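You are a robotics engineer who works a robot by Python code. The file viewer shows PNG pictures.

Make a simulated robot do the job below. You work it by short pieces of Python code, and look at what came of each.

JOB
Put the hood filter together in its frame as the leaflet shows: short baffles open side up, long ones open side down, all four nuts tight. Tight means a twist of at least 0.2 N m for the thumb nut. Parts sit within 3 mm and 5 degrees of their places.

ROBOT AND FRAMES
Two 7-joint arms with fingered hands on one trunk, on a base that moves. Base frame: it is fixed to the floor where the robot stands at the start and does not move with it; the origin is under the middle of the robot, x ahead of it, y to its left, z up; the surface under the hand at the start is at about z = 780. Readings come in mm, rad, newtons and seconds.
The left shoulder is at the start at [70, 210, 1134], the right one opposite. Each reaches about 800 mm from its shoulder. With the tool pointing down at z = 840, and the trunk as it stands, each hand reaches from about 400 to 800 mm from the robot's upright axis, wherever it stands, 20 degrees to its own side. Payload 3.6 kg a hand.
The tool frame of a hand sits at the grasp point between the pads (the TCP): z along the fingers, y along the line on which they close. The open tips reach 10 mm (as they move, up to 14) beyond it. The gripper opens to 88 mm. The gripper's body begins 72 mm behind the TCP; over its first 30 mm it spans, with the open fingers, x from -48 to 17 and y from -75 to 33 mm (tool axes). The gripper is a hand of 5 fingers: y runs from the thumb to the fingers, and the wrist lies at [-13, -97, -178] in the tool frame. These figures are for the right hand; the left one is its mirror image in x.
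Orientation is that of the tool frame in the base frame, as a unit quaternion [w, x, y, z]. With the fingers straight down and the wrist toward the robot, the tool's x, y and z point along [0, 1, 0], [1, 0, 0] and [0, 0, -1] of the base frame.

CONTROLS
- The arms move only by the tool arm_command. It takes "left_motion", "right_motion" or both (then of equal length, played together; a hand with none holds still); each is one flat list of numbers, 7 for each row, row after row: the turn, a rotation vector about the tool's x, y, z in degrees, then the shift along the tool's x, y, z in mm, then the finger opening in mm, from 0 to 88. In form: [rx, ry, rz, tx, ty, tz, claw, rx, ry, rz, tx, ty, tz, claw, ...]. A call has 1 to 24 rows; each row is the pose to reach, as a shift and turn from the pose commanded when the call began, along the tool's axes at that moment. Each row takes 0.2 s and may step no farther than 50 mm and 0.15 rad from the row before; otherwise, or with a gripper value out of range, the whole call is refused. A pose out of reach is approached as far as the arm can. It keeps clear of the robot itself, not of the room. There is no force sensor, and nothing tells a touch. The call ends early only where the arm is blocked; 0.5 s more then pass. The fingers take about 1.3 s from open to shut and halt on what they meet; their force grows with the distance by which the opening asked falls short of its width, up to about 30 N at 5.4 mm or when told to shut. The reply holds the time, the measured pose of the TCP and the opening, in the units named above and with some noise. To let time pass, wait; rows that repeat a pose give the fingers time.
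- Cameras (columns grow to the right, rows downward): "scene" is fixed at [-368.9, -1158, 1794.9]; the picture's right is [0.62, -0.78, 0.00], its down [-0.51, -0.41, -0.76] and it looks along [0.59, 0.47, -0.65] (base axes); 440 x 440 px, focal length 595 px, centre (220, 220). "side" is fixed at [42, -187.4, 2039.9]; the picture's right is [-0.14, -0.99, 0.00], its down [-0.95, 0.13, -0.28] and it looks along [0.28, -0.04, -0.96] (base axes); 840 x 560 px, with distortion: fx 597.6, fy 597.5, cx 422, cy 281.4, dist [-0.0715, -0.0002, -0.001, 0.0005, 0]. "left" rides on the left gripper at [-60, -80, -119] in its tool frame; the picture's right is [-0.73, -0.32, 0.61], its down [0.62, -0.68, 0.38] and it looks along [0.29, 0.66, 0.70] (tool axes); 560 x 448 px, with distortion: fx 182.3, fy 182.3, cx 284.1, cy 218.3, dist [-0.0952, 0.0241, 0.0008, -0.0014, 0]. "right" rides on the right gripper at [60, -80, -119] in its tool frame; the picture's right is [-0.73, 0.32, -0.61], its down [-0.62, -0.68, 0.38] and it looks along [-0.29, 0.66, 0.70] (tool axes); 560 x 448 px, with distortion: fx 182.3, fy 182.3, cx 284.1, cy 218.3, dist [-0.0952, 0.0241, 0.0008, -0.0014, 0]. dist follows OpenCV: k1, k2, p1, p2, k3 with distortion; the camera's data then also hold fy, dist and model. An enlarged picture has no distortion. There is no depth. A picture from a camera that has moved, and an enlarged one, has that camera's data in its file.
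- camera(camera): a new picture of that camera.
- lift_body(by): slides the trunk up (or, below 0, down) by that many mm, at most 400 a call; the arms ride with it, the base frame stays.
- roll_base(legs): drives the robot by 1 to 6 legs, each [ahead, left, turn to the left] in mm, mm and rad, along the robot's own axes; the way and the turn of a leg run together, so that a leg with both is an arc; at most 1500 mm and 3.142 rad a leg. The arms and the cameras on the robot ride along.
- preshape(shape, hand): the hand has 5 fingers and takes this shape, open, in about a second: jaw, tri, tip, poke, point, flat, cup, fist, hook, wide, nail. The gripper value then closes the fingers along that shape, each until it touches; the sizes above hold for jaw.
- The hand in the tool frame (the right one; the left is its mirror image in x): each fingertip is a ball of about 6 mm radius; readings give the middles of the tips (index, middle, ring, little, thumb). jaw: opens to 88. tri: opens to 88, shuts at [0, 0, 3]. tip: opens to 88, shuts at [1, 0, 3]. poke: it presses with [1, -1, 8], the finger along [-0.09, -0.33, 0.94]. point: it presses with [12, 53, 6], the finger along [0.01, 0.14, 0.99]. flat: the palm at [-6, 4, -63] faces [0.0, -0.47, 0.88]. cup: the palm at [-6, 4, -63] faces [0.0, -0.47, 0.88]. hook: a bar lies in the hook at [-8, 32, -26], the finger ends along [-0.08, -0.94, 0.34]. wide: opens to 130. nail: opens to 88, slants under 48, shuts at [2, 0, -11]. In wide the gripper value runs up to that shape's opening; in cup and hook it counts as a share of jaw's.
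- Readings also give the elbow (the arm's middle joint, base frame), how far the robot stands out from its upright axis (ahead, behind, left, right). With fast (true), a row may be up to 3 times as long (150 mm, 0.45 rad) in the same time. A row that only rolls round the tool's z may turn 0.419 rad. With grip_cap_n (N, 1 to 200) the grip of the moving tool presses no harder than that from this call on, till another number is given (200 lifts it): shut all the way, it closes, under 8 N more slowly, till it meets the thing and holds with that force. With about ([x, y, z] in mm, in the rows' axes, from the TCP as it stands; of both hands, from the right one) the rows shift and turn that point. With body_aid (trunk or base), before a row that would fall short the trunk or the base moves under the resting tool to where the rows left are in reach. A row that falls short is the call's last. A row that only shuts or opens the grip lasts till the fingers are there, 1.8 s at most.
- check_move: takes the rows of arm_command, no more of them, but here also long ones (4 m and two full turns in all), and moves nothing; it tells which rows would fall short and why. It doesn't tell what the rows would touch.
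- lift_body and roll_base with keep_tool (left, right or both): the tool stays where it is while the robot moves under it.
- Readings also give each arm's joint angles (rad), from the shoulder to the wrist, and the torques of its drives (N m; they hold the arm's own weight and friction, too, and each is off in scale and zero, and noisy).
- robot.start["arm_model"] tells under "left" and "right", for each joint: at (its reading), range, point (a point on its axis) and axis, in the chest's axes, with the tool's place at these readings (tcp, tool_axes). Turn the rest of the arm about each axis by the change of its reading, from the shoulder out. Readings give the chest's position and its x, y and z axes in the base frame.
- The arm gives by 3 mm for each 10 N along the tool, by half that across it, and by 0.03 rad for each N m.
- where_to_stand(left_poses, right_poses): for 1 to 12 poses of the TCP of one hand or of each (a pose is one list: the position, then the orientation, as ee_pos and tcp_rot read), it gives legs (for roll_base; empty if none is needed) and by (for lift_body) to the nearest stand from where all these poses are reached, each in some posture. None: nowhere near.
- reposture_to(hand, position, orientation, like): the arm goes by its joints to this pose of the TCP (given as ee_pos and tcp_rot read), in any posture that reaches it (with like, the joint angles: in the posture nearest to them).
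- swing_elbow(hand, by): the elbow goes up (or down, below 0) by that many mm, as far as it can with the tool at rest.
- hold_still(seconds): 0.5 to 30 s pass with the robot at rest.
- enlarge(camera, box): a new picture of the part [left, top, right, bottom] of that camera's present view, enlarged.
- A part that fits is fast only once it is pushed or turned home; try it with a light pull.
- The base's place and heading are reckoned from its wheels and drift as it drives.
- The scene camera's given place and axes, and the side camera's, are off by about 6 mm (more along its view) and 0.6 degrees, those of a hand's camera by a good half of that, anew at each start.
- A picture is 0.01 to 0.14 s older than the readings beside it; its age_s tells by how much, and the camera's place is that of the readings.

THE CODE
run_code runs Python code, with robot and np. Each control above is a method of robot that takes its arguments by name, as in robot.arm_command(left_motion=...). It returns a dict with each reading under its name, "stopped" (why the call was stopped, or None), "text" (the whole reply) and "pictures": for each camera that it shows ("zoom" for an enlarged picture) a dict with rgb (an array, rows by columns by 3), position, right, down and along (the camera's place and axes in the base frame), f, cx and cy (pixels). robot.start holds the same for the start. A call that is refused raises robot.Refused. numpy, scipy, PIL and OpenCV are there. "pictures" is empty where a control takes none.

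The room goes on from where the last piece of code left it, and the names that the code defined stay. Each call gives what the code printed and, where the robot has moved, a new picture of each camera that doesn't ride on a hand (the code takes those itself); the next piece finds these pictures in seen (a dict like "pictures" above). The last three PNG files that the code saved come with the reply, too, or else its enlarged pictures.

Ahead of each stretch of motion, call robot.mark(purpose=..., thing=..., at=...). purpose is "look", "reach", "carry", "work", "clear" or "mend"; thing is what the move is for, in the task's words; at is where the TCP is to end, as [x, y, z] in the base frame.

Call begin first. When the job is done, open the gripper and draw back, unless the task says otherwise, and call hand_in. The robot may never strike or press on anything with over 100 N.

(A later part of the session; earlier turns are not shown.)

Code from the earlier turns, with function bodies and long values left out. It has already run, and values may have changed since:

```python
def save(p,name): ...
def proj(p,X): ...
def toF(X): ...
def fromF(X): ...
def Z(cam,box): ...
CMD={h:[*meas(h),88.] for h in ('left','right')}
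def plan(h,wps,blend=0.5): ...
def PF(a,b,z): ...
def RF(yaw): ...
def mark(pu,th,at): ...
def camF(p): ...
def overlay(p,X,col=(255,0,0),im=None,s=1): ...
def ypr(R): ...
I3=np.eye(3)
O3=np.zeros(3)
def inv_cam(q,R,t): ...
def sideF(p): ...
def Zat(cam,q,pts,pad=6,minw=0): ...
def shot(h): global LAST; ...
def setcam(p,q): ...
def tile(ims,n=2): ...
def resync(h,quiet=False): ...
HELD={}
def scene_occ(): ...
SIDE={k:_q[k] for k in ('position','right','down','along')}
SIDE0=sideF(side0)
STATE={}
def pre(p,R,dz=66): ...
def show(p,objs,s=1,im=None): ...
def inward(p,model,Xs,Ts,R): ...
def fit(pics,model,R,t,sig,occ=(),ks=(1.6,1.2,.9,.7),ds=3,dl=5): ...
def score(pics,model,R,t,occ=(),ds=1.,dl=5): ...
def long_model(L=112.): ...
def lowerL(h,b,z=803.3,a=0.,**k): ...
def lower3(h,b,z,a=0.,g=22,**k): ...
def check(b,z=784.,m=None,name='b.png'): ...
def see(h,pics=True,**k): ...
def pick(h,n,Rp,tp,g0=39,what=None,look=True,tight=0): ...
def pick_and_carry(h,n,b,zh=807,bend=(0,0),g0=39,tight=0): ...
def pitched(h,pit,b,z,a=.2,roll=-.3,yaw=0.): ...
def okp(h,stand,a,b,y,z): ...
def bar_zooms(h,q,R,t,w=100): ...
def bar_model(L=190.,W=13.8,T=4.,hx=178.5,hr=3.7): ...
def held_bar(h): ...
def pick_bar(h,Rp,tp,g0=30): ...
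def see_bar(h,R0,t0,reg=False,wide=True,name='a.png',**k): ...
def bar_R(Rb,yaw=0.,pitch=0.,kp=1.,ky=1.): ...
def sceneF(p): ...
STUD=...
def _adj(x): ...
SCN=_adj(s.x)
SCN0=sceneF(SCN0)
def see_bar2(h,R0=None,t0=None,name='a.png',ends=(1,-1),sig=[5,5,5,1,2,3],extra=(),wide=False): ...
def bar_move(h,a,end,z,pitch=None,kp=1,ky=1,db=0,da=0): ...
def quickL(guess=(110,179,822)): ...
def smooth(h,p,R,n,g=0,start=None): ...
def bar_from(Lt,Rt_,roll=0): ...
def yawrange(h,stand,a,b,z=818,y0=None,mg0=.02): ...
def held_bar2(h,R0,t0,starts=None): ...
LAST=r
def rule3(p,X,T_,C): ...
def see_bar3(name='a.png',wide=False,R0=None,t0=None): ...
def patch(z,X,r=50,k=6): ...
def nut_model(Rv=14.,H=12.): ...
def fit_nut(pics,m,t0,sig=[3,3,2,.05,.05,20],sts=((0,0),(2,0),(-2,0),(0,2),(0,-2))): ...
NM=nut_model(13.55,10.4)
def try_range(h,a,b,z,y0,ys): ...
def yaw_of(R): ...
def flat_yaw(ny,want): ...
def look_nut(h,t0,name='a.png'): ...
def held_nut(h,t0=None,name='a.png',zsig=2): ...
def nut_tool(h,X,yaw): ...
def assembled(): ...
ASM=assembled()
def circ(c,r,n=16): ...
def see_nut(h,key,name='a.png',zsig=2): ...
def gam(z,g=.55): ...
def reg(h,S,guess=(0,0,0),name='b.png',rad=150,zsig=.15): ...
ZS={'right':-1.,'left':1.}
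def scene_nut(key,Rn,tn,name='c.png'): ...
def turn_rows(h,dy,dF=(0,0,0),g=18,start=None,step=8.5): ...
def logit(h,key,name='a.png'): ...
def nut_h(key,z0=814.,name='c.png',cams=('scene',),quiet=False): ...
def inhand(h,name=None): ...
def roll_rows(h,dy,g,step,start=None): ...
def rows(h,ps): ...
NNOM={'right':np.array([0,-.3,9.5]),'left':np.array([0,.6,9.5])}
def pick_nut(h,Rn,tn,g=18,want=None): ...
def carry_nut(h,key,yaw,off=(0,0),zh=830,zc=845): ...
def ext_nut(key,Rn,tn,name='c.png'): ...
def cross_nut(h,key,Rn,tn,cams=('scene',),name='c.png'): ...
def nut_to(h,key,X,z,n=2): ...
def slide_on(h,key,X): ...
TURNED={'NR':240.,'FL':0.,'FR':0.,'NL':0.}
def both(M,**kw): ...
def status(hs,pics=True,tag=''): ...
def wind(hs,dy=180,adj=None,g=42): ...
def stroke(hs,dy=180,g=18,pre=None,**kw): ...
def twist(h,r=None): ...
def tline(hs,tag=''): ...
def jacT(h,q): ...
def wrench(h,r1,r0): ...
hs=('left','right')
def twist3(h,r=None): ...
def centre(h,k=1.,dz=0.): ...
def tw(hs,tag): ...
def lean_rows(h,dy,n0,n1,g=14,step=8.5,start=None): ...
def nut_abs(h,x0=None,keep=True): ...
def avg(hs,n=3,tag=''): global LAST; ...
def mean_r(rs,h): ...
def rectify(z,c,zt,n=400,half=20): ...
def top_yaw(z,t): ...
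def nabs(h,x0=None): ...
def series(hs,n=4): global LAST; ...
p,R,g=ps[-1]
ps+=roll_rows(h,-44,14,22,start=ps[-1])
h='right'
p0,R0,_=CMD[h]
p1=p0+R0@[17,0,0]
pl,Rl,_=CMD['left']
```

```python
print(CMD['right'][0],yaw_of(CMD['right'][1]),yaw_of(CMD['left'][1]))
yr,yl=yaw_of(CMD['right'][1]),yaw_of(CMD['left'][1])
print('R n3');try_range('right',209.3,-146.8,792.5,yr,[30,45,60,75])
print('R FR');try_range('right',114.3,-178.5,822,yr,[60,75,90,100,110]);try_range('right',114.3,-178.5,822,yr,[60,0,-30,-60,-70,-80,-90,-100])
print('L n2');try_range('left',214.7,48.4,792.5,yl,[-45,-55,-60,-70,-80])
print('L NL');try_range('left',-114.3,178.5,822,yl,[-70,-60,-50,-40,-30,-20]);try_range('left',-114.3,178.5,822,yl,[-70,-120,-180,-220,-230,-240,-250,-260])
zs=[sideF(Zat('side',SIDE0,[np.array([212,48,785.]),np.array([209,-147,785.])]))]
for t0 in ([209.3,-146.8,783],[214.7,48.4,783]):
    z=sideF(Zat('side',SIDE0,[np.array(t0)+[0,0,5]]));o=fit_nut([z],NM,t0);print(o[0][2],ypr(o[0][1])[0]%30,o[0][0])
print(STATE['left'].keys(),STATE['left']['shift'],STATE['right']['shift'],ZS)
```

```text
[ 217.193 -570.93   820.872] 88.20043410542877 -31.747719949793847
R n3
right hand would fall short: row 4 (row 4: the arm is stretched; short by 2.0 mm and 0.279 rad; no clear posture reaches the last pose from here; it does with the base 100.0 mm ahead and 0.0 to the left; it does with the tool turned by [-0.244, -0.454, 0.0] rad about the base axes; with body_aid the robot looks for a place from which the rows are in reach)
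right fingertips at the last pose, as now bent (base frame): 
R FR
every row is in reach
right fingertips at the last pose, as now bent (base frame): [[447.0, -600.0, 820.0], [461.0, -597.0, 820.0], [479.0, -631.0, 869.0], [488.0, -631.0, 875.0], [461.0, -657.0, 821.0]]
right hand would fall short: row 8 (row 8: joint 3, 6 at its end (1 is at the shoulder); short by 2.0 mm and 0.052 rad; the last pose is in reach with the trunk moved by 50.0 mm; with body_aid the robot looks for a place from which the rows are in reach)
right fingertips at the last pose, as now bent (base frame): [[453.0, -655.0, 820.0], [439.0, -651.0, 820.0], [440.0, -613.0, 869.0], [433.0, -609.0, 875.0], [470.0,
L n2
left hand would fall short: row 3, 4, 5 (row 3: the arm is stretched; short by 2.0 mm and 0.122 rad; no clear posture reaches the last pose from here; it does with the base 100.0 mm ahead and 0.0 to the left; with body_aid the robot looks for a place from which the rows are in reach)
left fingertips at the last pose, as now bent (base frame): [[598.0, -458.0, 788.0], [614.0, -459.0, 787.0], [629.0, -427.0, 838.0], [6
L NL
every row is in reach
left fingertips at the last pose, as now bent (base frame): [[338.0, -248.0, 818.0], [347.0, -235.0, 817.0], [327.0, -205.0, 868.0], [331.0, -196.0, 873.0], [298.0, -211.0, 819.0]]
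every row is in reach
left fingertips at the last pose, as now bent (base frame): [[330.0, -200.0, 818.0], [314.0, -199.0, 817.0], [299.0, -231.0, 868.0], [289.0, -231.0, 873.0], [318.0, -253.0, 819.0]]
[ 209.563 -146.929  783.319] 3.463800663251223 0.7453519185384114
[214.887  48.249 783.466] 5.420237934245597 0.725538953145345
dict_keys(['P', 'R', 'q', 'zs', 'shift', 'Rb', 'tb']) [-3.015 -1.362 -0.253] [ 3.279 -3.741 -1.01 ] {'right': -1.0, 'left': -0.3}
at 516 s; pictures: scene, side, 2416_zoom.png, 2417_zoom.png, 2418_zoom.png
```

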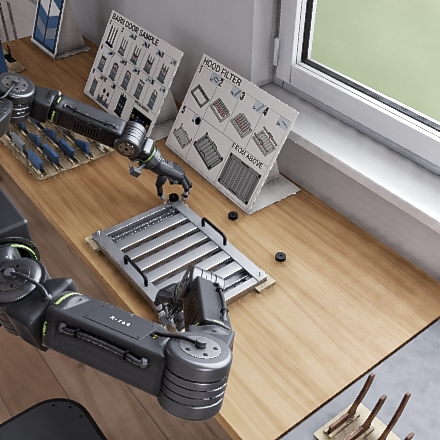

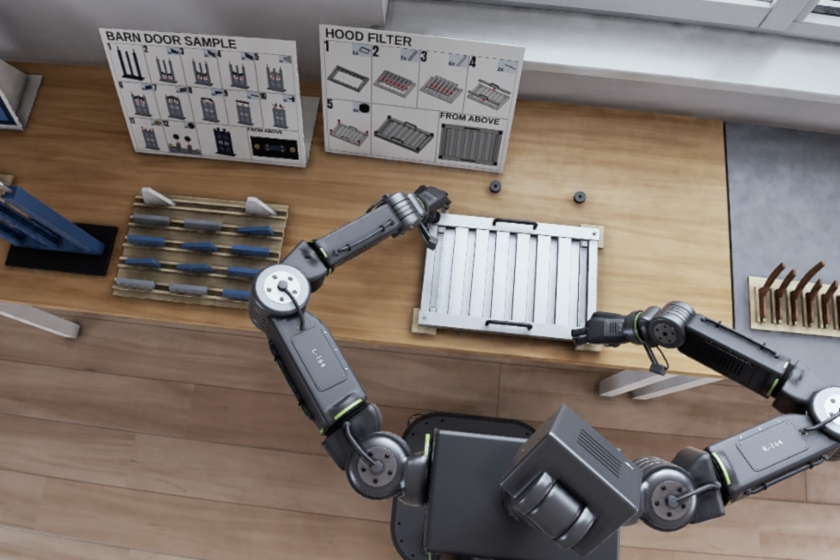

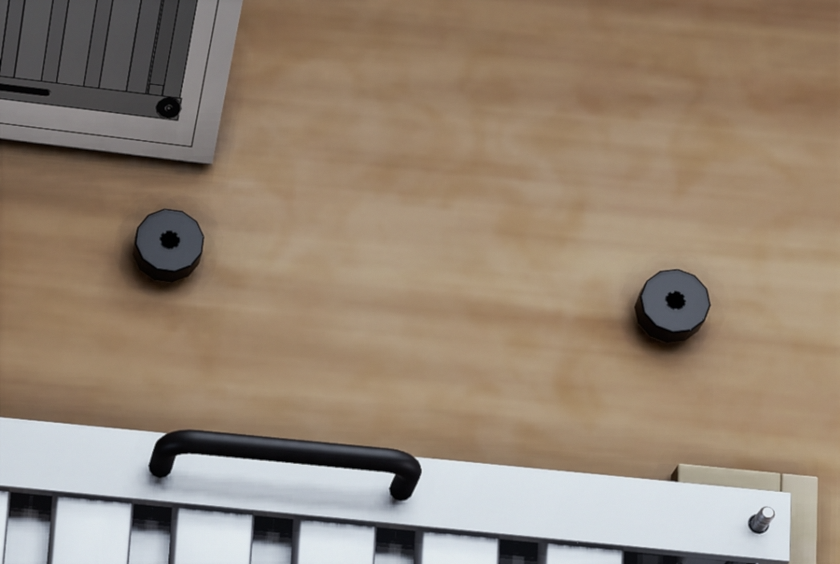

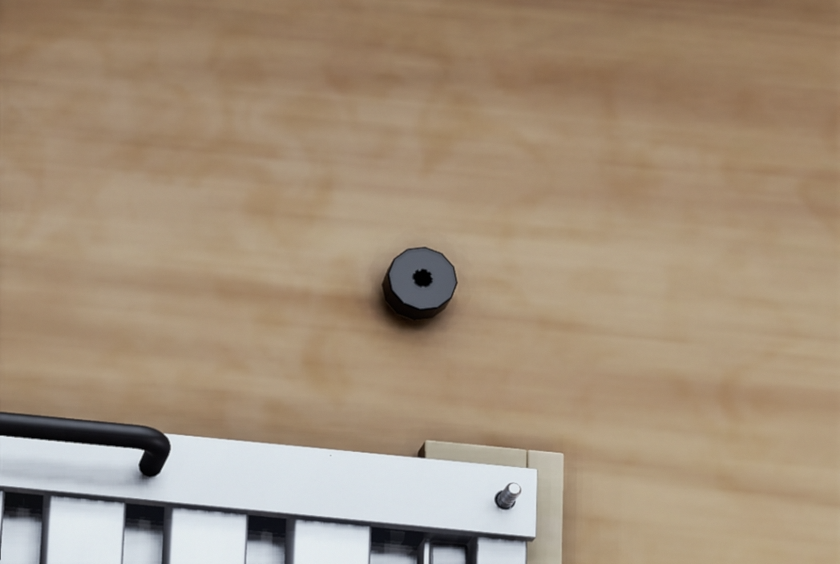

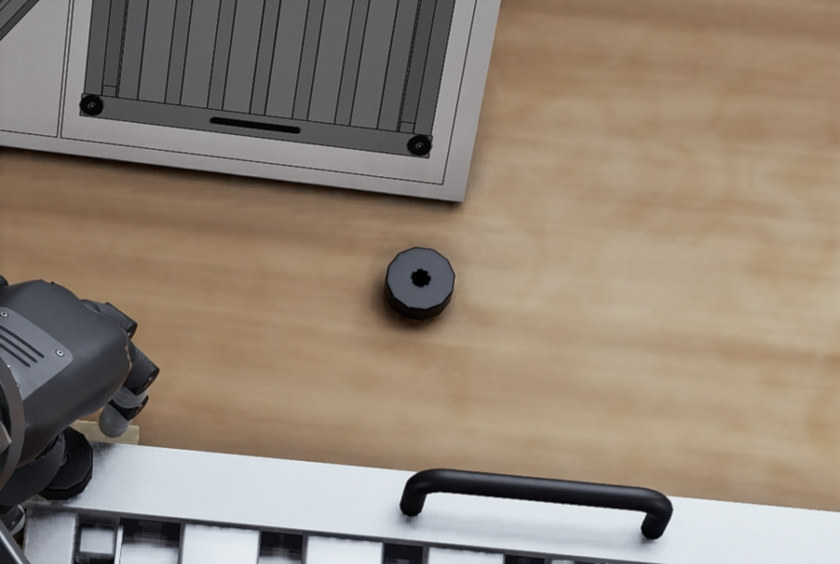

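```python
N3=np.array([209.5,-146.9,783.]);N2=np.array([214.8,48.3,783.])
pr,Rr,_=CMD['right'];pl,Rl,_=CMD['left']
hr=PF(N3[0],N3[1],832);hl=PF(N2[0],N2[1],832)
psR=plan('right',[(pr+(hr-pr)*[.04,.04,0]+[0,0,28],RF(86),44,16),(hr+(pr-hr)*[.12,.12,0]+[0,0,20],RF(52),40,40),(hr,RF(48.5),39,14)],blend=.6)
psL=plan('left',[(pl+[0,0,16],Rl,42,10),(pl+(hl-pl)*[.1,.1,0]+[0,0,30],RF(-34),42,14),(hl+(pl-hl)*[.12,.12,0]+[0,0,18],RF(-48),40,20),(hl,RF(-50),39,11)],blend=.6)
print(len(psR),len(psL));print(np.array([toF(p[0]) for p in psL]).round(0));print(np.array([toF(p[0]) for p in psR]).round(0))
mark('reach','thumb nut',hr-[0,0,40])
both({'right':psR,'left':psL})
for h in hs: resync(h)
RnR,tnR=look_nut('right',N3-[0,0,1],name='a.png');RnL,tnL=look_nut('left',N2-[0,0,1],name='b.png')
```

```text
13 12
[[115. 178. 830.]
 [118. 174. 839.]
 [124. 165. 847.]
 [135. 152. 850.]
 [147. 136. 850.]
 [159. 120. 850.]
 [171. 104. 850.]
 [184.  89. 850.]
 [195.  73. 850.]
 [204.  62. 846.]
 [210.  55. 839.]
 [215.  48. 832.]]
[[-124. -180.  834.]
 [-111. -179.  845.]
 [ -81. -176.  849.]
 [ -43. -172.  850.]
 [  -5. -168.  850.]
 [  33. -164.  851.]
 [  71. -161.  851.]
 [ 109. -157.  851.]
 [ 145. -153.  851.]
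 [ 171. -151.  849.]
 [ 186. -149.  844.]
 [ 198. -148.  838.]
 [ 210. -147.  832.]]
left actual F [216.174  47.942 831.004] off [ 1.374 -0.358 -0.996] [-0.315  0.072  0.107]
right actual F [ 212.39  -145.691  833.224] off [2.89  1.209 1.224] [-0.147 -0.103  0.211]
nut [ 210.143 -148.905  781.703] yaw -0.2 scores [0.759 0.759 0.755 0.755 0.755] 22 0.05 [0.29 0.11 0.5 ]
nut [215.653  46.287 782.252] yaw 13.9 scores [0.377 0.376 0.375 0.369 0.368] 23 0.02 [0.33 0.16 0.64]
at 520 s; pictures: scene, side, a.png, b.png
```

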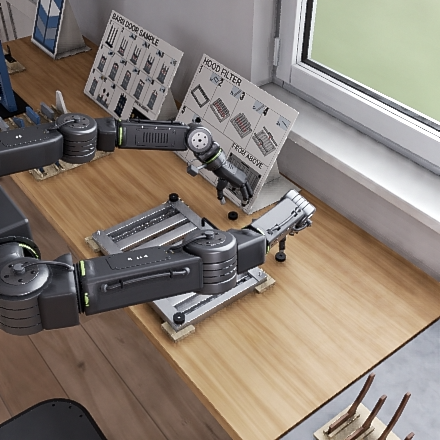

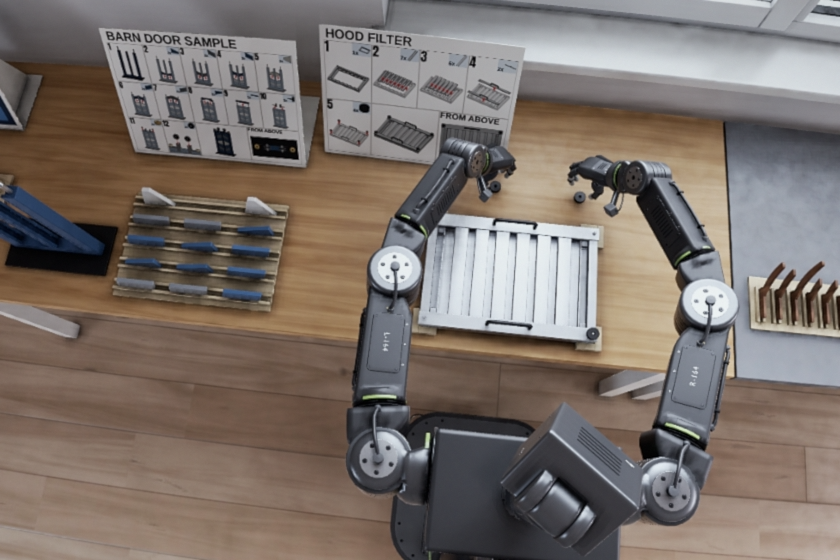

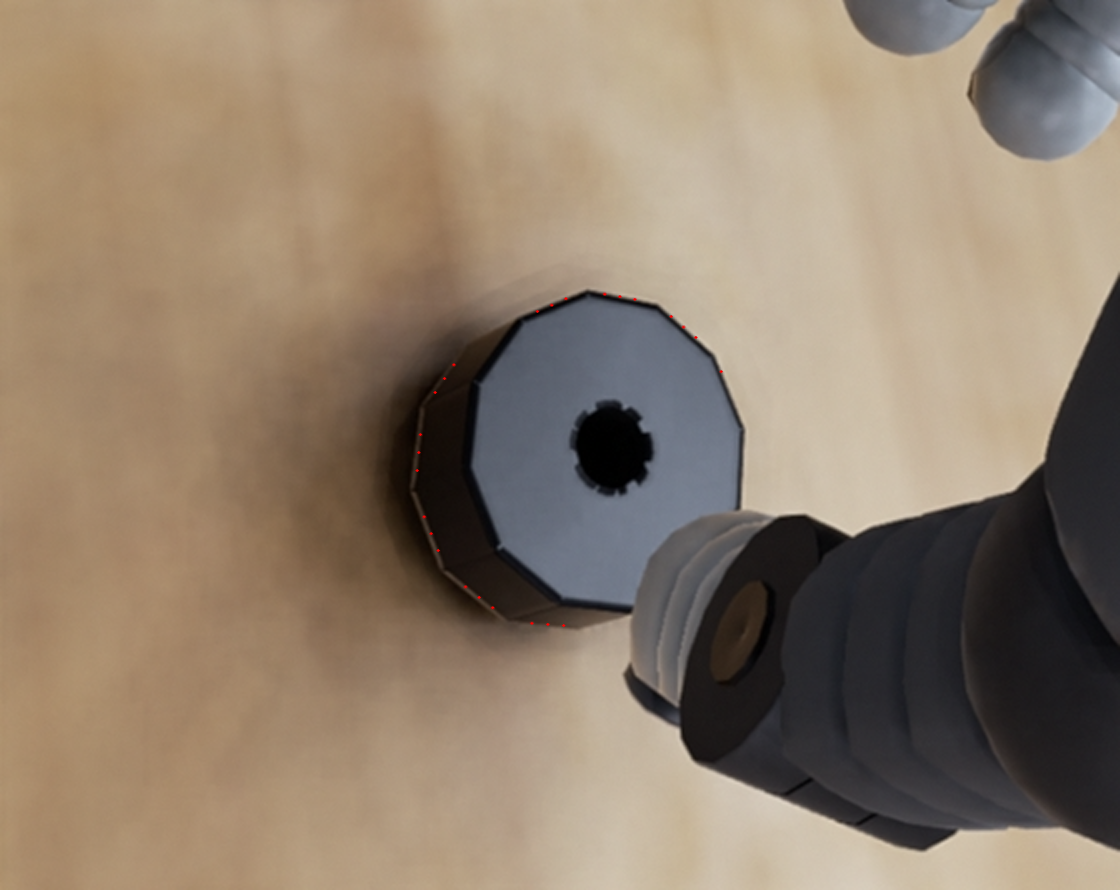

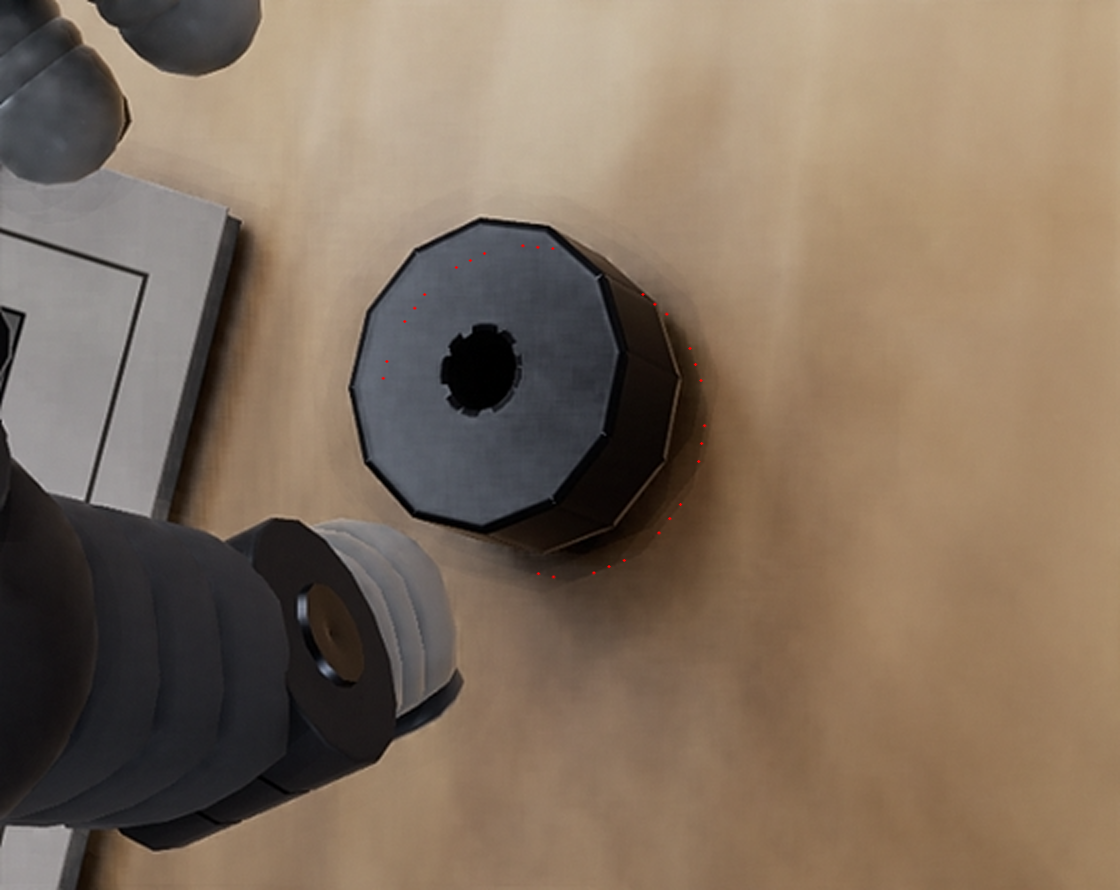

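```python
h='left';q=camF(shot(h));z=setcam(Zat(h,q,[N2+[0,0,4]]),q)
o=fit_nut([z],NM,N2+[2,-2,-1],sts=[(a,b) for a in (-2,0,2,4) for b in (-4,-2,0,2)]);sc,RnL,tnL,inf=o[0];print(tnL,ypr(RnL),[k[0] for k in o[:4]],inf['n'],inf['med'])
save(show(z,[(NM,RnL,tnL)],s=1),'a.png')
nut_h('NR',811,name='b.png',cams=('scene','side'));nut_h('FL',811,name='c.png',cams=('scene',))
```

```text
[218.732  44.188 782.556] [13.419 -0.    -0.   ] [np.float64(0.8377051459418403), np.float64(0.8372743394639757), np.float64(0.8372708638509114), np.float64(0.8371337890625)] 28 0.03
NR height [-114.287 -178.504  812.515] yaw 22.9 [0.57  0.567 0.566 0.565] [812.515 812.511 812.515 812.508] 66 0.3
FL height [114.299 178.501 812.108] yaw 21.1 [0.85  0.85  0.85  0.848] [812.108 812.103 812.086 812.08 ] 46 0.07
at 520 s; pictures: a.png, b.png, c.png
```

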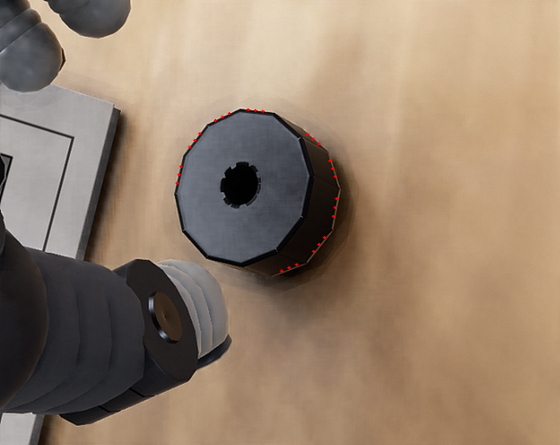

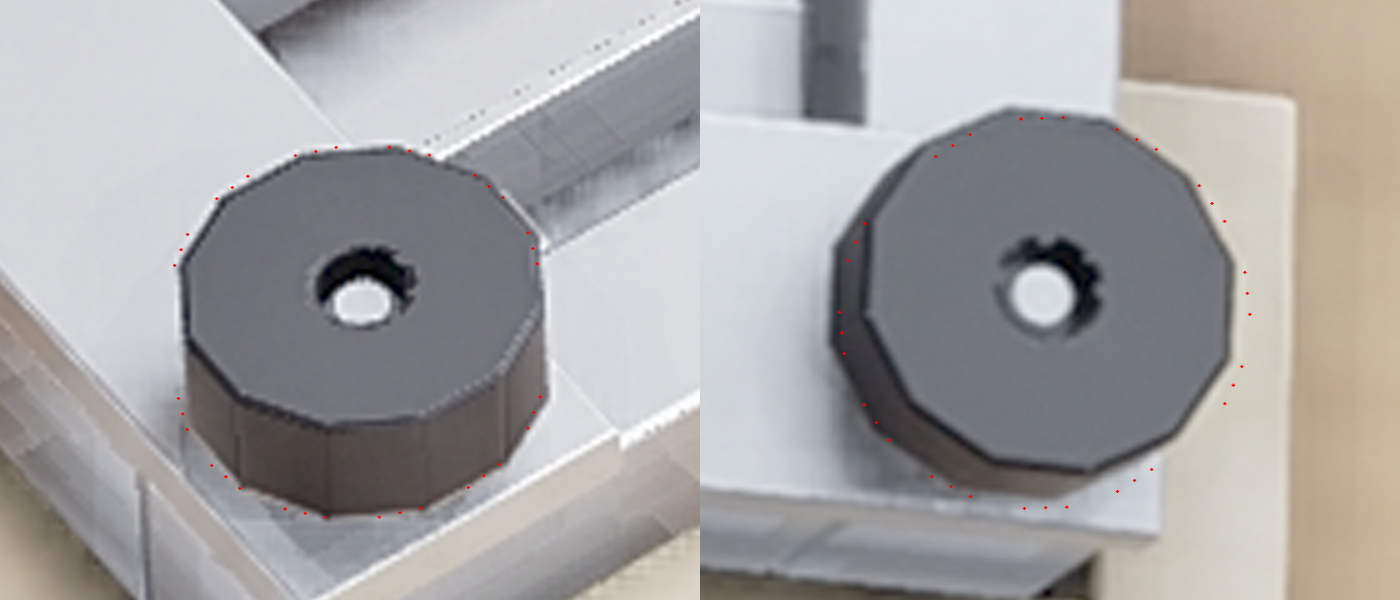

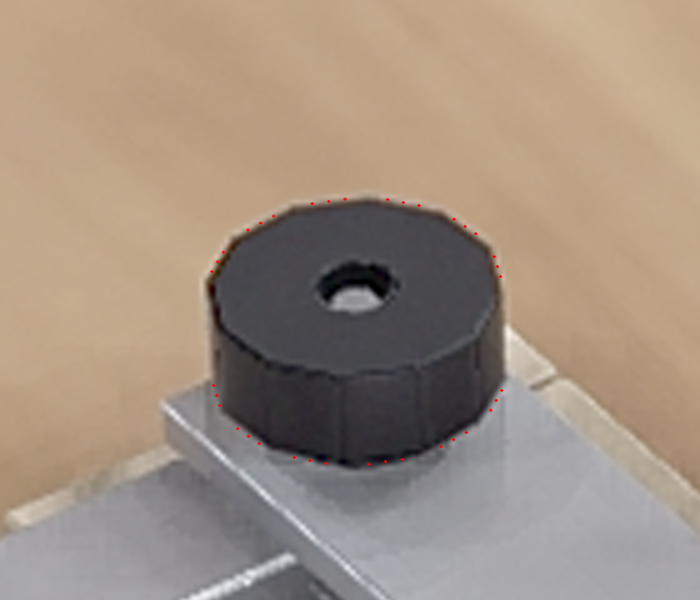

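```python
M={}
for h,tn,yw in (('right',tnR,46.5),('left',tnL,-49)):
    Rt=RF(yw);p=fromF(tn)-Rt@NNOM[h]
    M[h]=plan(h,[(p+[0,0,20],Rt,39,16),(p+[0,0,6],Rt,37,9),(p,Rt,35,6)],blend=.3)+[(p,Rt,18)];print(h,toF(p),len(M[h]))
mark('reach','thumb nut',M['right'][-1][0])
both(M,grip_cap_n=15)
for h,nm in (('right','a.png'),('left','b.png')):
    print(LAST[h+'_gripper_width'],LAST[h+'_fingertips'],LAST[h+'_joint torques'])
    R,t=held_nut(h,name=nm);HELD[h]=(R,t,NM)
```

```text
right [ 210.349 -148.687  791.203] 5
left [218.338  44.64  792.056] 5
19.1 [[7.3, 14.6, 2.4], [-8.2, 15.1, 2.6], [-21.4, -4.6, -54.8], [-30.7, -5.2, -58.6], [-0.2, -18.9, 3.2]] [15.93, -0.2, 2.34, -2.29, 0.22, 0.26, -0.05]
nut in hand [0.929 0.337 8.623] rot [-0.031 -0.049 -2.668] scores [0.698 0.666 0.611 0.456] 4 0.07 [0.67 0.67 0.61]
19.1 [[-7.3, 17.1, 4.2], [7.5, 14.5, 3.4], [21.3, -4.0, -55.5], [30.2, -4.4, -58.8], [-0.1, -14.7, 2.7]] [20.78, -0.63, 3.43, 0.05, 0.31, 0.48, -0.08]
nut in hand [-0.437  4.288  9.316] rot [ 0.01  -0.057  2.009] scores [0.773 0.772 0.772 0.772] 12 0.03 [0.27 0.48 0.67]
at 524 s; pictures: scene, side, a.png, b.png
```

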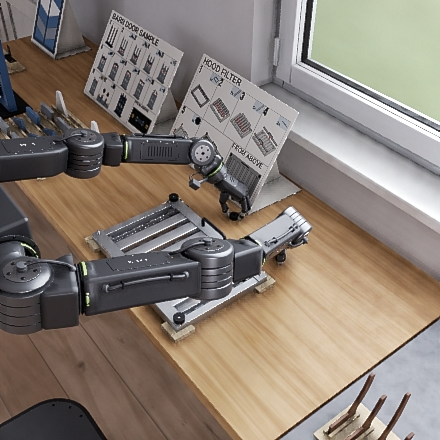

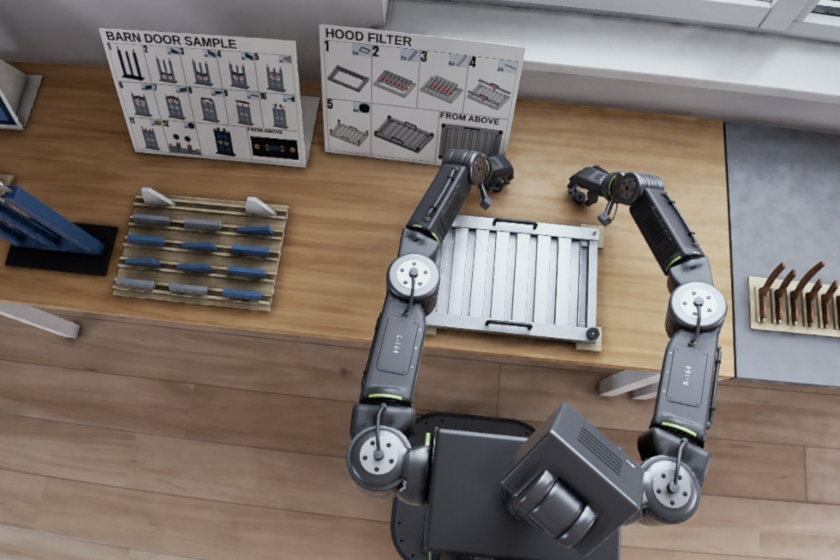

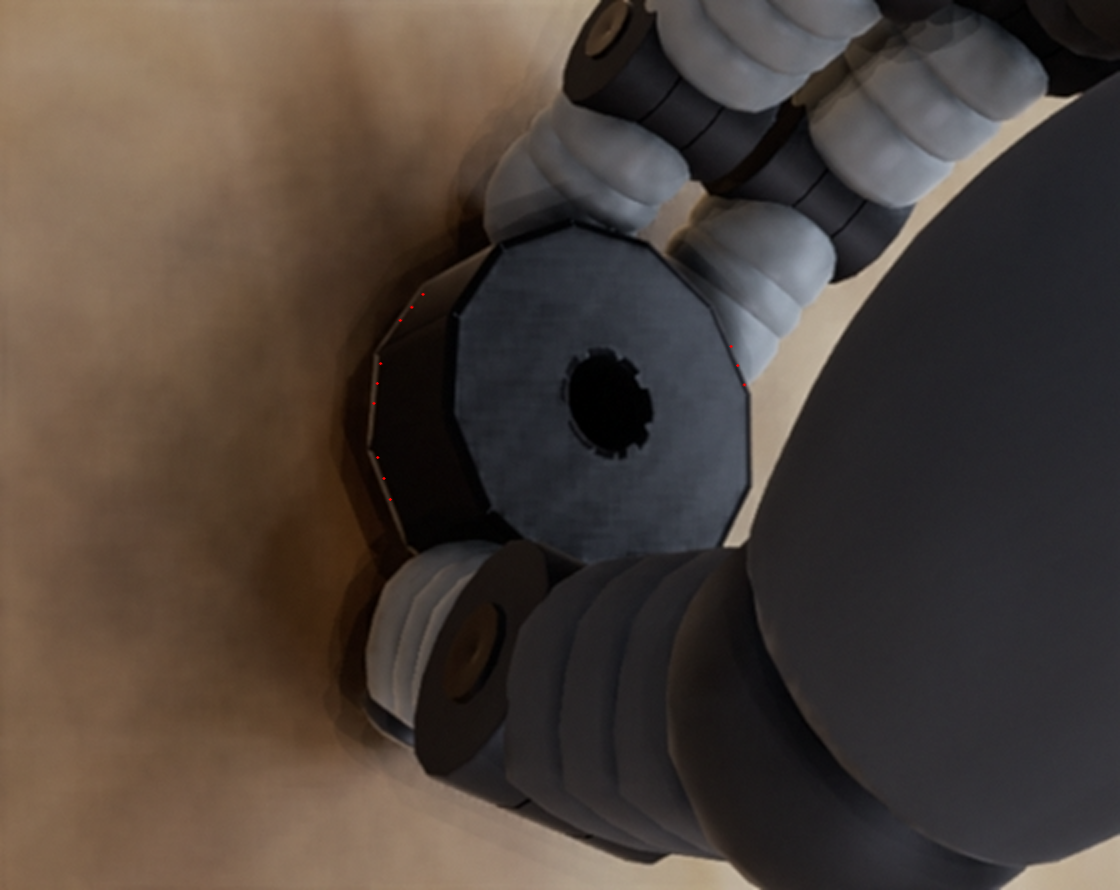

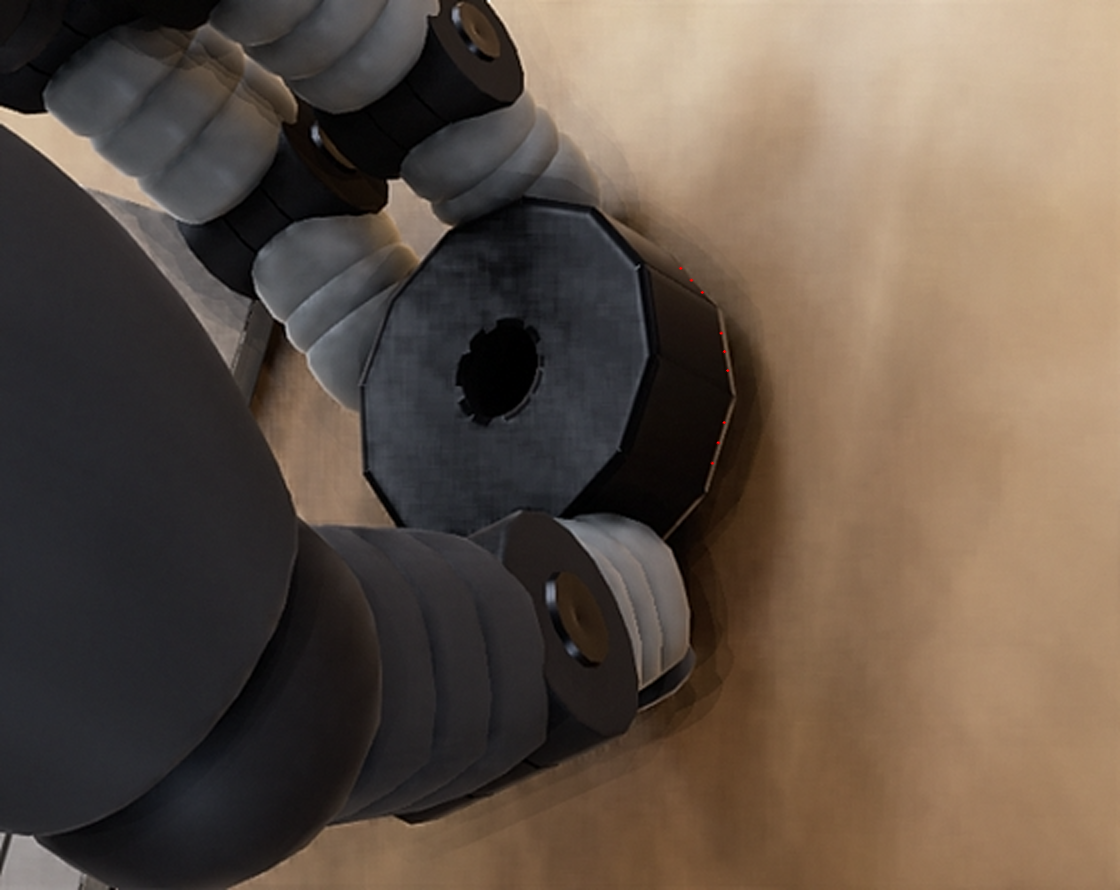

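```python
def rereg(apply_=True):
    global SIDE,SIDE0,SCN,SCN0
    sp=[sideF(Z('side',b)) for b in ([410,200,550,293],[410,262,550,355],[475,205,615,298],[475,265,615,358])]
    sc=[sceneF(Z('scene',b)) for b in ([80,190,190,300],[150,240,260,350],[140,180,250,290],[185,215,295,325])]
    res={}
    for nm,pp in (('side',sp),('scene',sc),('both',sp+sc)):
        outs=[]
        for s_ in ((0,0,0),(1.3,1,0),(-1,-1,0),(1.3,-1,0),(-1,1,0)):
            R,t,inf=fit(pp,ASM[:2],I3,np.array(s_,float),[2,2,.05,.005,.005,.3],occ=scene_occ(),ks=(1.6,1.2,.9,.7));outs.append((score(pp,ASM[:2],R,t,scene_occ()),R,t,inf))
        outs.sort(key=lambda o:-o[0]);s,R,t,inf=outs[0];res[nm]=(R,t)
        print(nm,'%.2f'%s,R@[0,0,800]+t-[0,0,800],'yaw %.2f'%ypr(R)[0],inf['n'],inf['med'],{k:(R@S+t-S)[:2].round(1) for k,S in STUD.items()})
    return res,sp,sc
res,sp,sc=rereg()
R,t=res['both'];save(tile([show(z,[(ASM[:2],R,t)]) for z in (sp[2],sp[3])],2),'a.png');save(tile([show(z,[(ASM[:2],R,t)]) for z in (sc[0],sc[1])],2),'b.png')
```

```text
side 0.60 [ 1.26   0.743 -0.006] yaw 0.05 483 0.08 {'FL': array([1.1, 0.8]), 'FR': array([1.4, 0.8]), 'NL': array([1.1, 0.7]), 'NR': array([1.4, 0.7])}
scene 0.49 [ 1.227 -0.108 -0.005] yaw -0.02 539 0.27 {'FL': array([ 1.3, -0.1]), 'FR': array([ 1.2, -0.1]), 'NL': array([ 1.3, -0.1]), 'NR': array([ 1.2, -0.1])}
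both 0.51 [ 1.542  0.53  -0.664] yaw 0.02 610 0.21 {'FL': array([1.5, 0.6]), 'FR': array([1.6, 0.6]), 'NL': array([1.5, 0.5]), 'NR': array([1.6, 0.5])}
at 524 s; pictures: a.png, b.png
```

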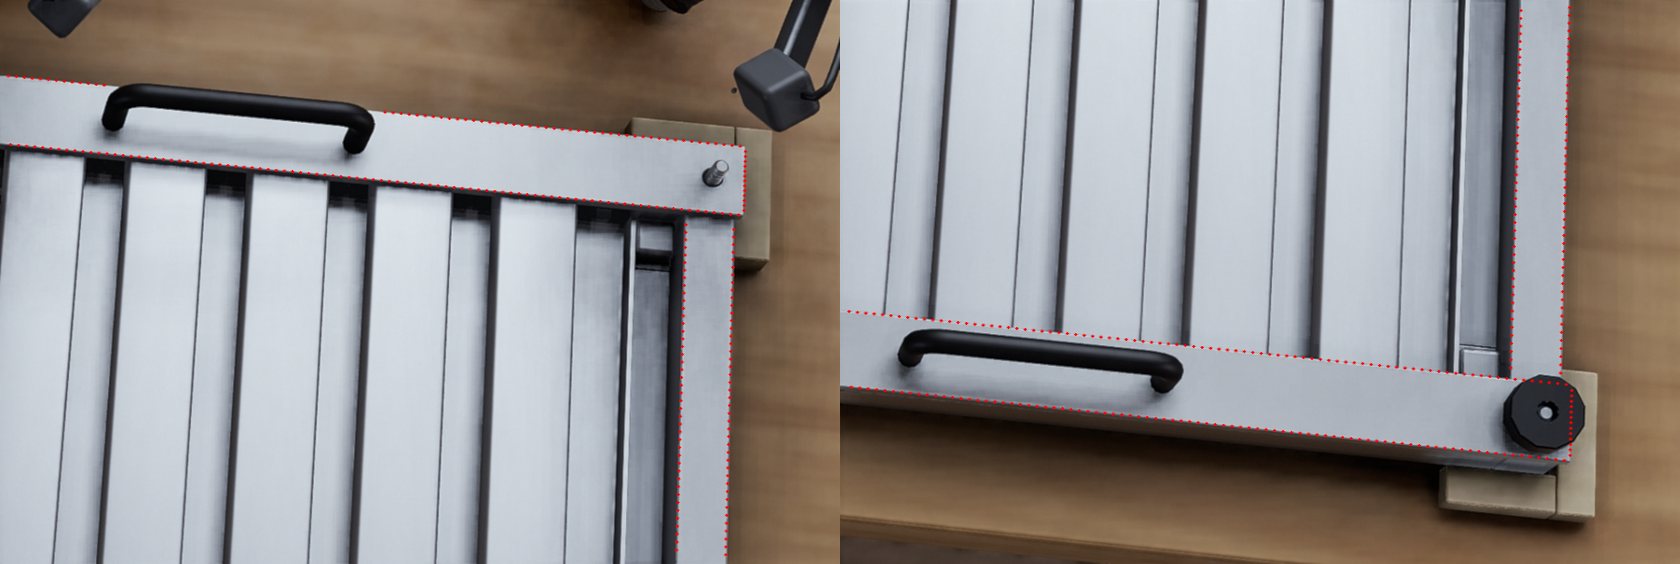

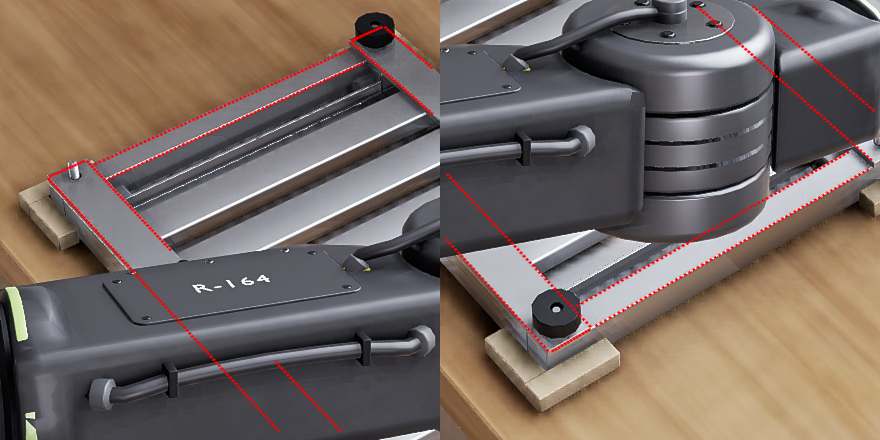

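```python
def apply_reg(res):
    global SIDE,SIDE0,SCN,SCN0
    K=('position','right','down','along')
    if 'side' in res: _q=inv_cam(SIDE0,*res['side']);SIDE={k:_q[k] for k in K};SIDE0=sideF(SIDE0)
    if 'scene' in res: _q=inv_cam(SCN0,*res['scene']);SCN={k:_q[k] for k in K};SCN0=sceneF(SCN0)
apply_reg(res)
ims=[]
for key,cam in (('FR','side'),('NL','scene'),('FR','scene')):
    S=STUD[key];z=sideF(Zat('side',SIDE0,[S])) if cam=='side' else sceneF(Zat('scene',SCN0,[S]))
    u,v=proj(z,S-[0,0,5])[0].astype(int);zg=gam(z,.8);im=overlay(zg,circ(S,2),(255,0,0),show(zg,[],s=6),6);im=overlay(zg,circ(S-[0,0,11.9],3),(0,255,0),im,6);ims.append(im[(v-40)*6:(v+40)*6,(u-40)*6:(u+40)*6])
save(tile(ims,3),'c.png')
KEY={'right':'FR','left':'NL'}
for h in hs: resync(h)
h='right';p0,R0,_=CMD[h];p,R=nut_tool(h,[STUD['FR'][0]+3.,STUD['FR'][1]-1.5,830],95);up=p0*.88+p*.12;up[2]=835;ov=p0*.06+p*.94;ov[2]=850
psR=plan(h,[(p0+[0,0,10],R0,18,8),(up,RF(50),18,18),(ov,RF(88),18,20),(p,R,18,8)],blend=.6);pR=p
h='left';p0,R0,_=CMD[h];p,R=nut_tool(h,[STUD['NL'][0]+2,STUD['NL'][1]-1,830],-50);up=p0*.9+p*.1;up[2]=858;ov=p0*.04+p*.96;ov[2]=858
psL=plan(h,[(p0+[0,0,10],R0,18,8),(up,R,18,26),(ov,R,18,42),(p,R,18,11)],blend=.6)
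print(len(psR),len(psL));print(np.array([toF(k[0]) for k in psL]).round(0).tolist());print(np.array([toF(k[0]) for k in psR]).round(0).tolist())
mark('carry','thumb nut',pR-[0,0,15])
both({'right':psR,'left':psL})
for h in hs: resync(h)
STATE['right']['shift']=np.array([3.,-2.,0]);STATE['left']['shift']=np.array([0.,-1.,0])
RnR,tnR=see_nut('right','FR',name='a.png');RnL,tnL=see_nut('left','NL',name='b.png')
```

```text
left actual F [217.071  44.537 793.267] off [-1.267 -0.103  1.211] [ 0.128 -0.126 -0.328]
right actual F [ 210.479 -149.669  790.788] off [ 0.129 -0.982 -0.414] [-0.197  0.032 -0.011]
10 14
[[216.0, 45.0, 802.0], [208.0, 48.0, 818.0], [196.0, 53.0, 838.0], [178.0, 61.0, 853.0], [146.0, 74.0, 858.0], [110.0, 89.0, 858.0], [73.0, 104.0, 858.0], [36.0, 119.0, 858.0], [-1.0, 134.0, 858.0], [-38.0, 149.0, 858.0], [-73.0, 164.0, 858.0], [-99.0, 175.0, 855.0], [-109.0, 179.0, 848.0], [-115.0, 181.0, 839.0]]
[[210.0, -150.0, 799.0], [207.0, -151.0, 812.0], [201.0, -153.0, 827.0], [190.0, -157.0, 836.0], [175.0, -161.0, 840.0], [160.0, -167.0, 843.0], [144.0, -172.0, 846.0], [130.0, -176.0, 848.0], [122.0, -179.0, 845.0], [118.0, -180.0, 839.0]]
left actual F [-114.957  181.741  840.225] off [-0.236  0.675  0.91 ] [-0.031  0.346  0.308]
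right actual F [ 117.305 -178.852  838.538] off [-0.949  1.403 -0.085] [-0.074  0.057 -0.038]
nut in hand [1.958 0.359 8.599] rot [-0.054 -0.081 -6.691] scores [0.846 0.846 0.845 0.845] 17 0.03 [0.2  0.34 0.45]
reg [0.734 0.734 0.734 0.734 0.734] shift [ 1.109 -2.253 -1.005] rot [-0.001  0.002  0.283] 277 0.04 | alt [array([ 1.1, -2.3, -1. ]), array([ 1.1, -2.3, -1. ])]
nut in F [ 114.215 -176.421  830.946] off [-0.085  2.079] ypr [-168.629    0.015    0.011] | TCP [ 116.205 -176.608  839.544] tilt [-0.055 -0.073]
nut in hand [-0.034  3.524  9.64 ] rot [0.021 0.074 1.576] scores [0.837 0.837 0.837 0.837] 12 0.08 [0.24 0.41 0.59]
reg [0.769 0.393 0.387 0.343 0.341] shift [ 5.609 -1.018 -0.263] rot [0.002 0.    0.008] 142 0.07 | alt [array([ 2.4, -3.2, -0.3]), array([ 2.4,  0.8, -0.3])]
nut in F [-118.371  180.045  830.836] off [-4.071  1.545] ypr [38.724  0.217  0.212] | TCP [-120.566  182.76   840.488] tilt [-0.346 -0.034]
at 528 s; pictures: scene, side, c.png, a.png, b.png
```

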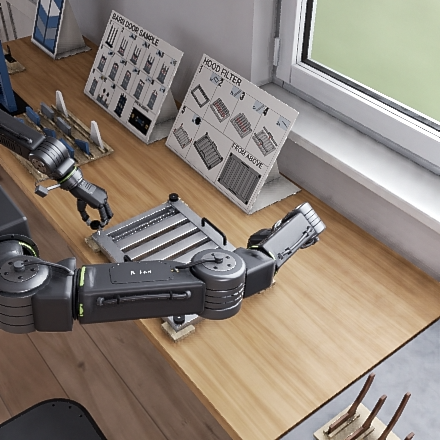

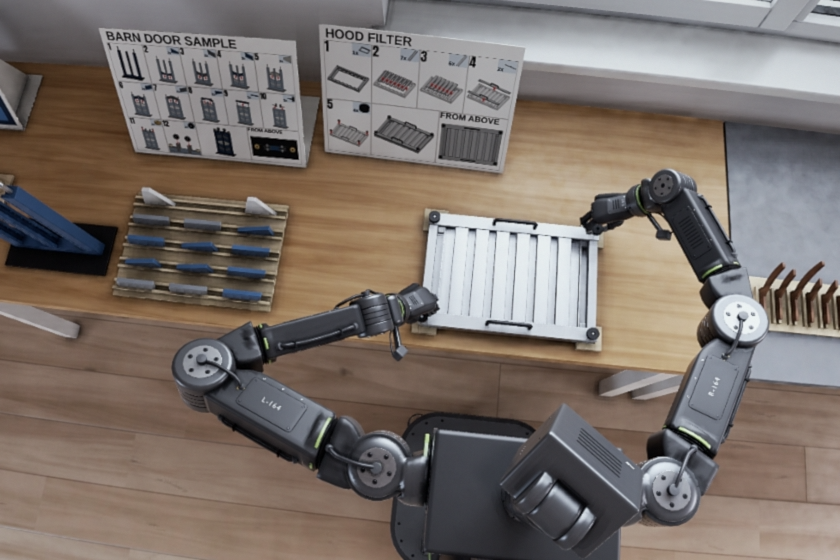

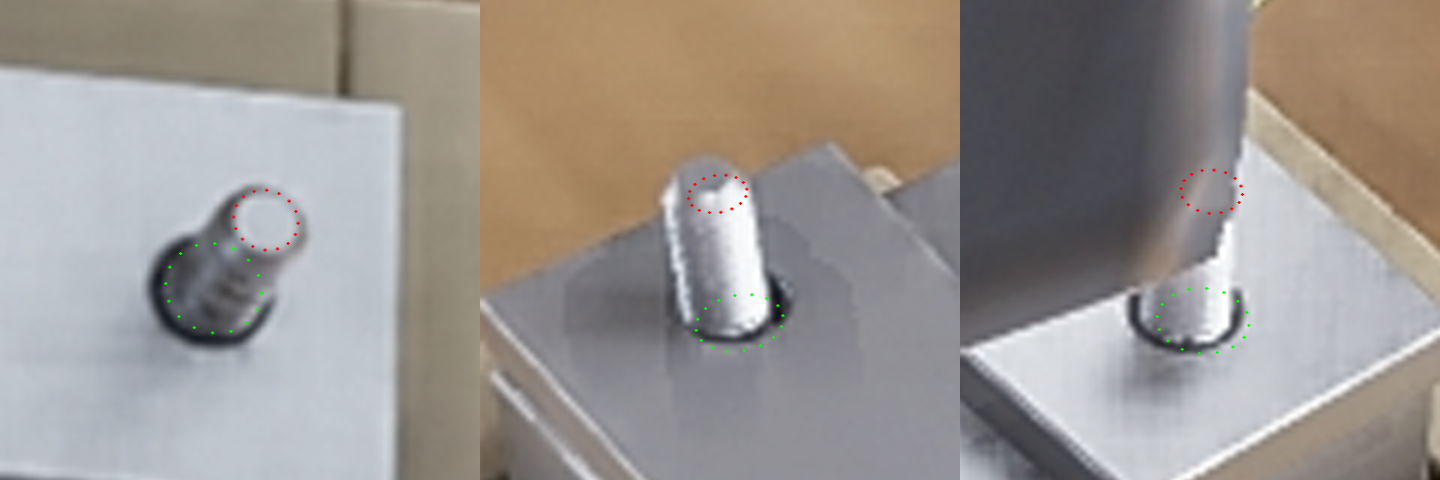

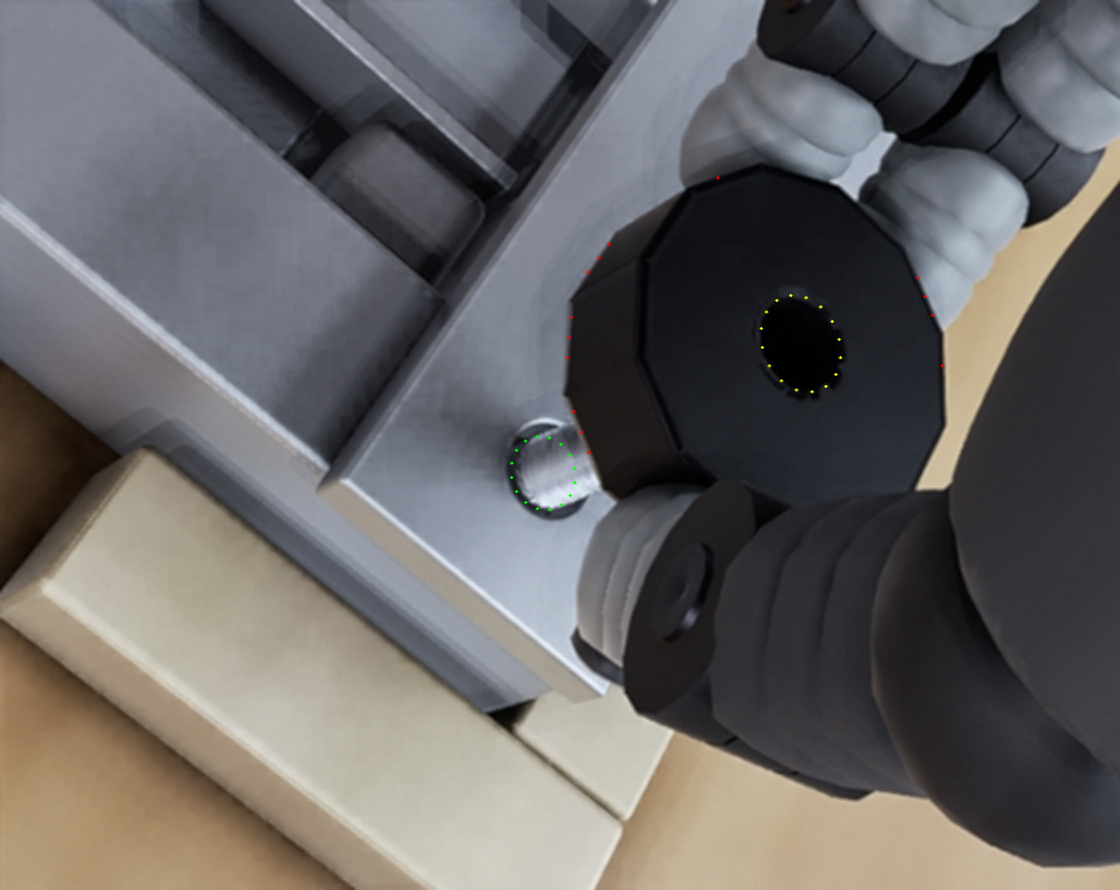

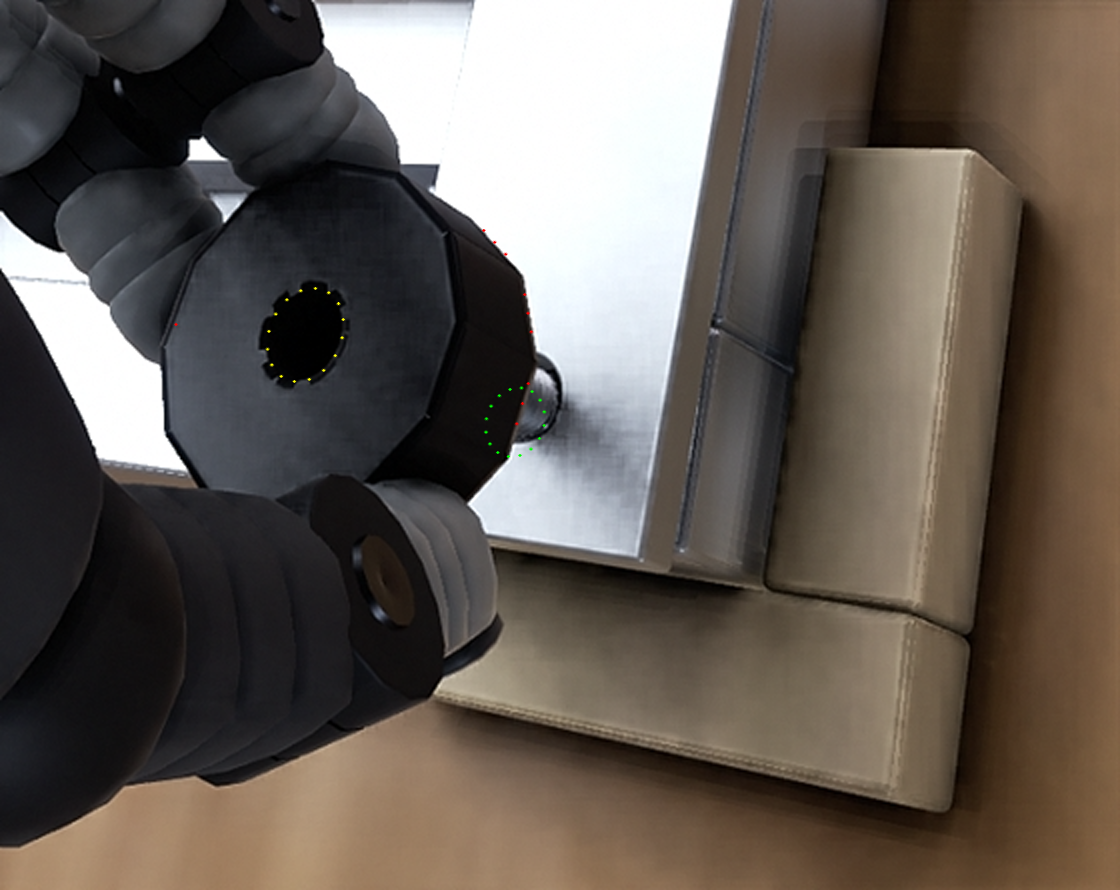

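```python
STATE['left']['shift']=np.array([5.,-3.5,0])
RnL,tnL=see_nut('left','NL',name=None)
z=STATE['left']['zs'][0];S=STUD['NL'];im=show(gam(z,1.2),[(ASM[:2],I3,O3),(NM,RnL,tnL)],s=2);im=overlay(z,circ(S-[0,0,11.9],3),(0,255,0),im,2);save(im,'a.png')
ext_nut('NL',RnL,tnL,'b.png');ext_nut('FR',RnR,tnR,'c.png')
```

```text
nut in hand [ 0.196  3.845 10.182] rot [0.012 0.081 1.276] scores [0.841 0.841 0.84  0.84 ] 12 0.07 [0.26 0.45 0.64]
reg [0.782 0.777 0.777 0.769 0.768] shift [ 5.591 -0.054 -0.263] rot [0.002 0.    0.027] 137 0.07 | alt [array([ 5.6, -5.6, -0.3]), array([ 5.6, -5.5, -0.3])]
nut in F [-117.973  178.986  830.291] off [-3.673  0.486] ypr [39.006  0.209  0.205] | TCP [-120.547  181.798  840.488] tilt [-0.346 -0.034]
at 528 s; pictures: a.png, b.png, c.png
```

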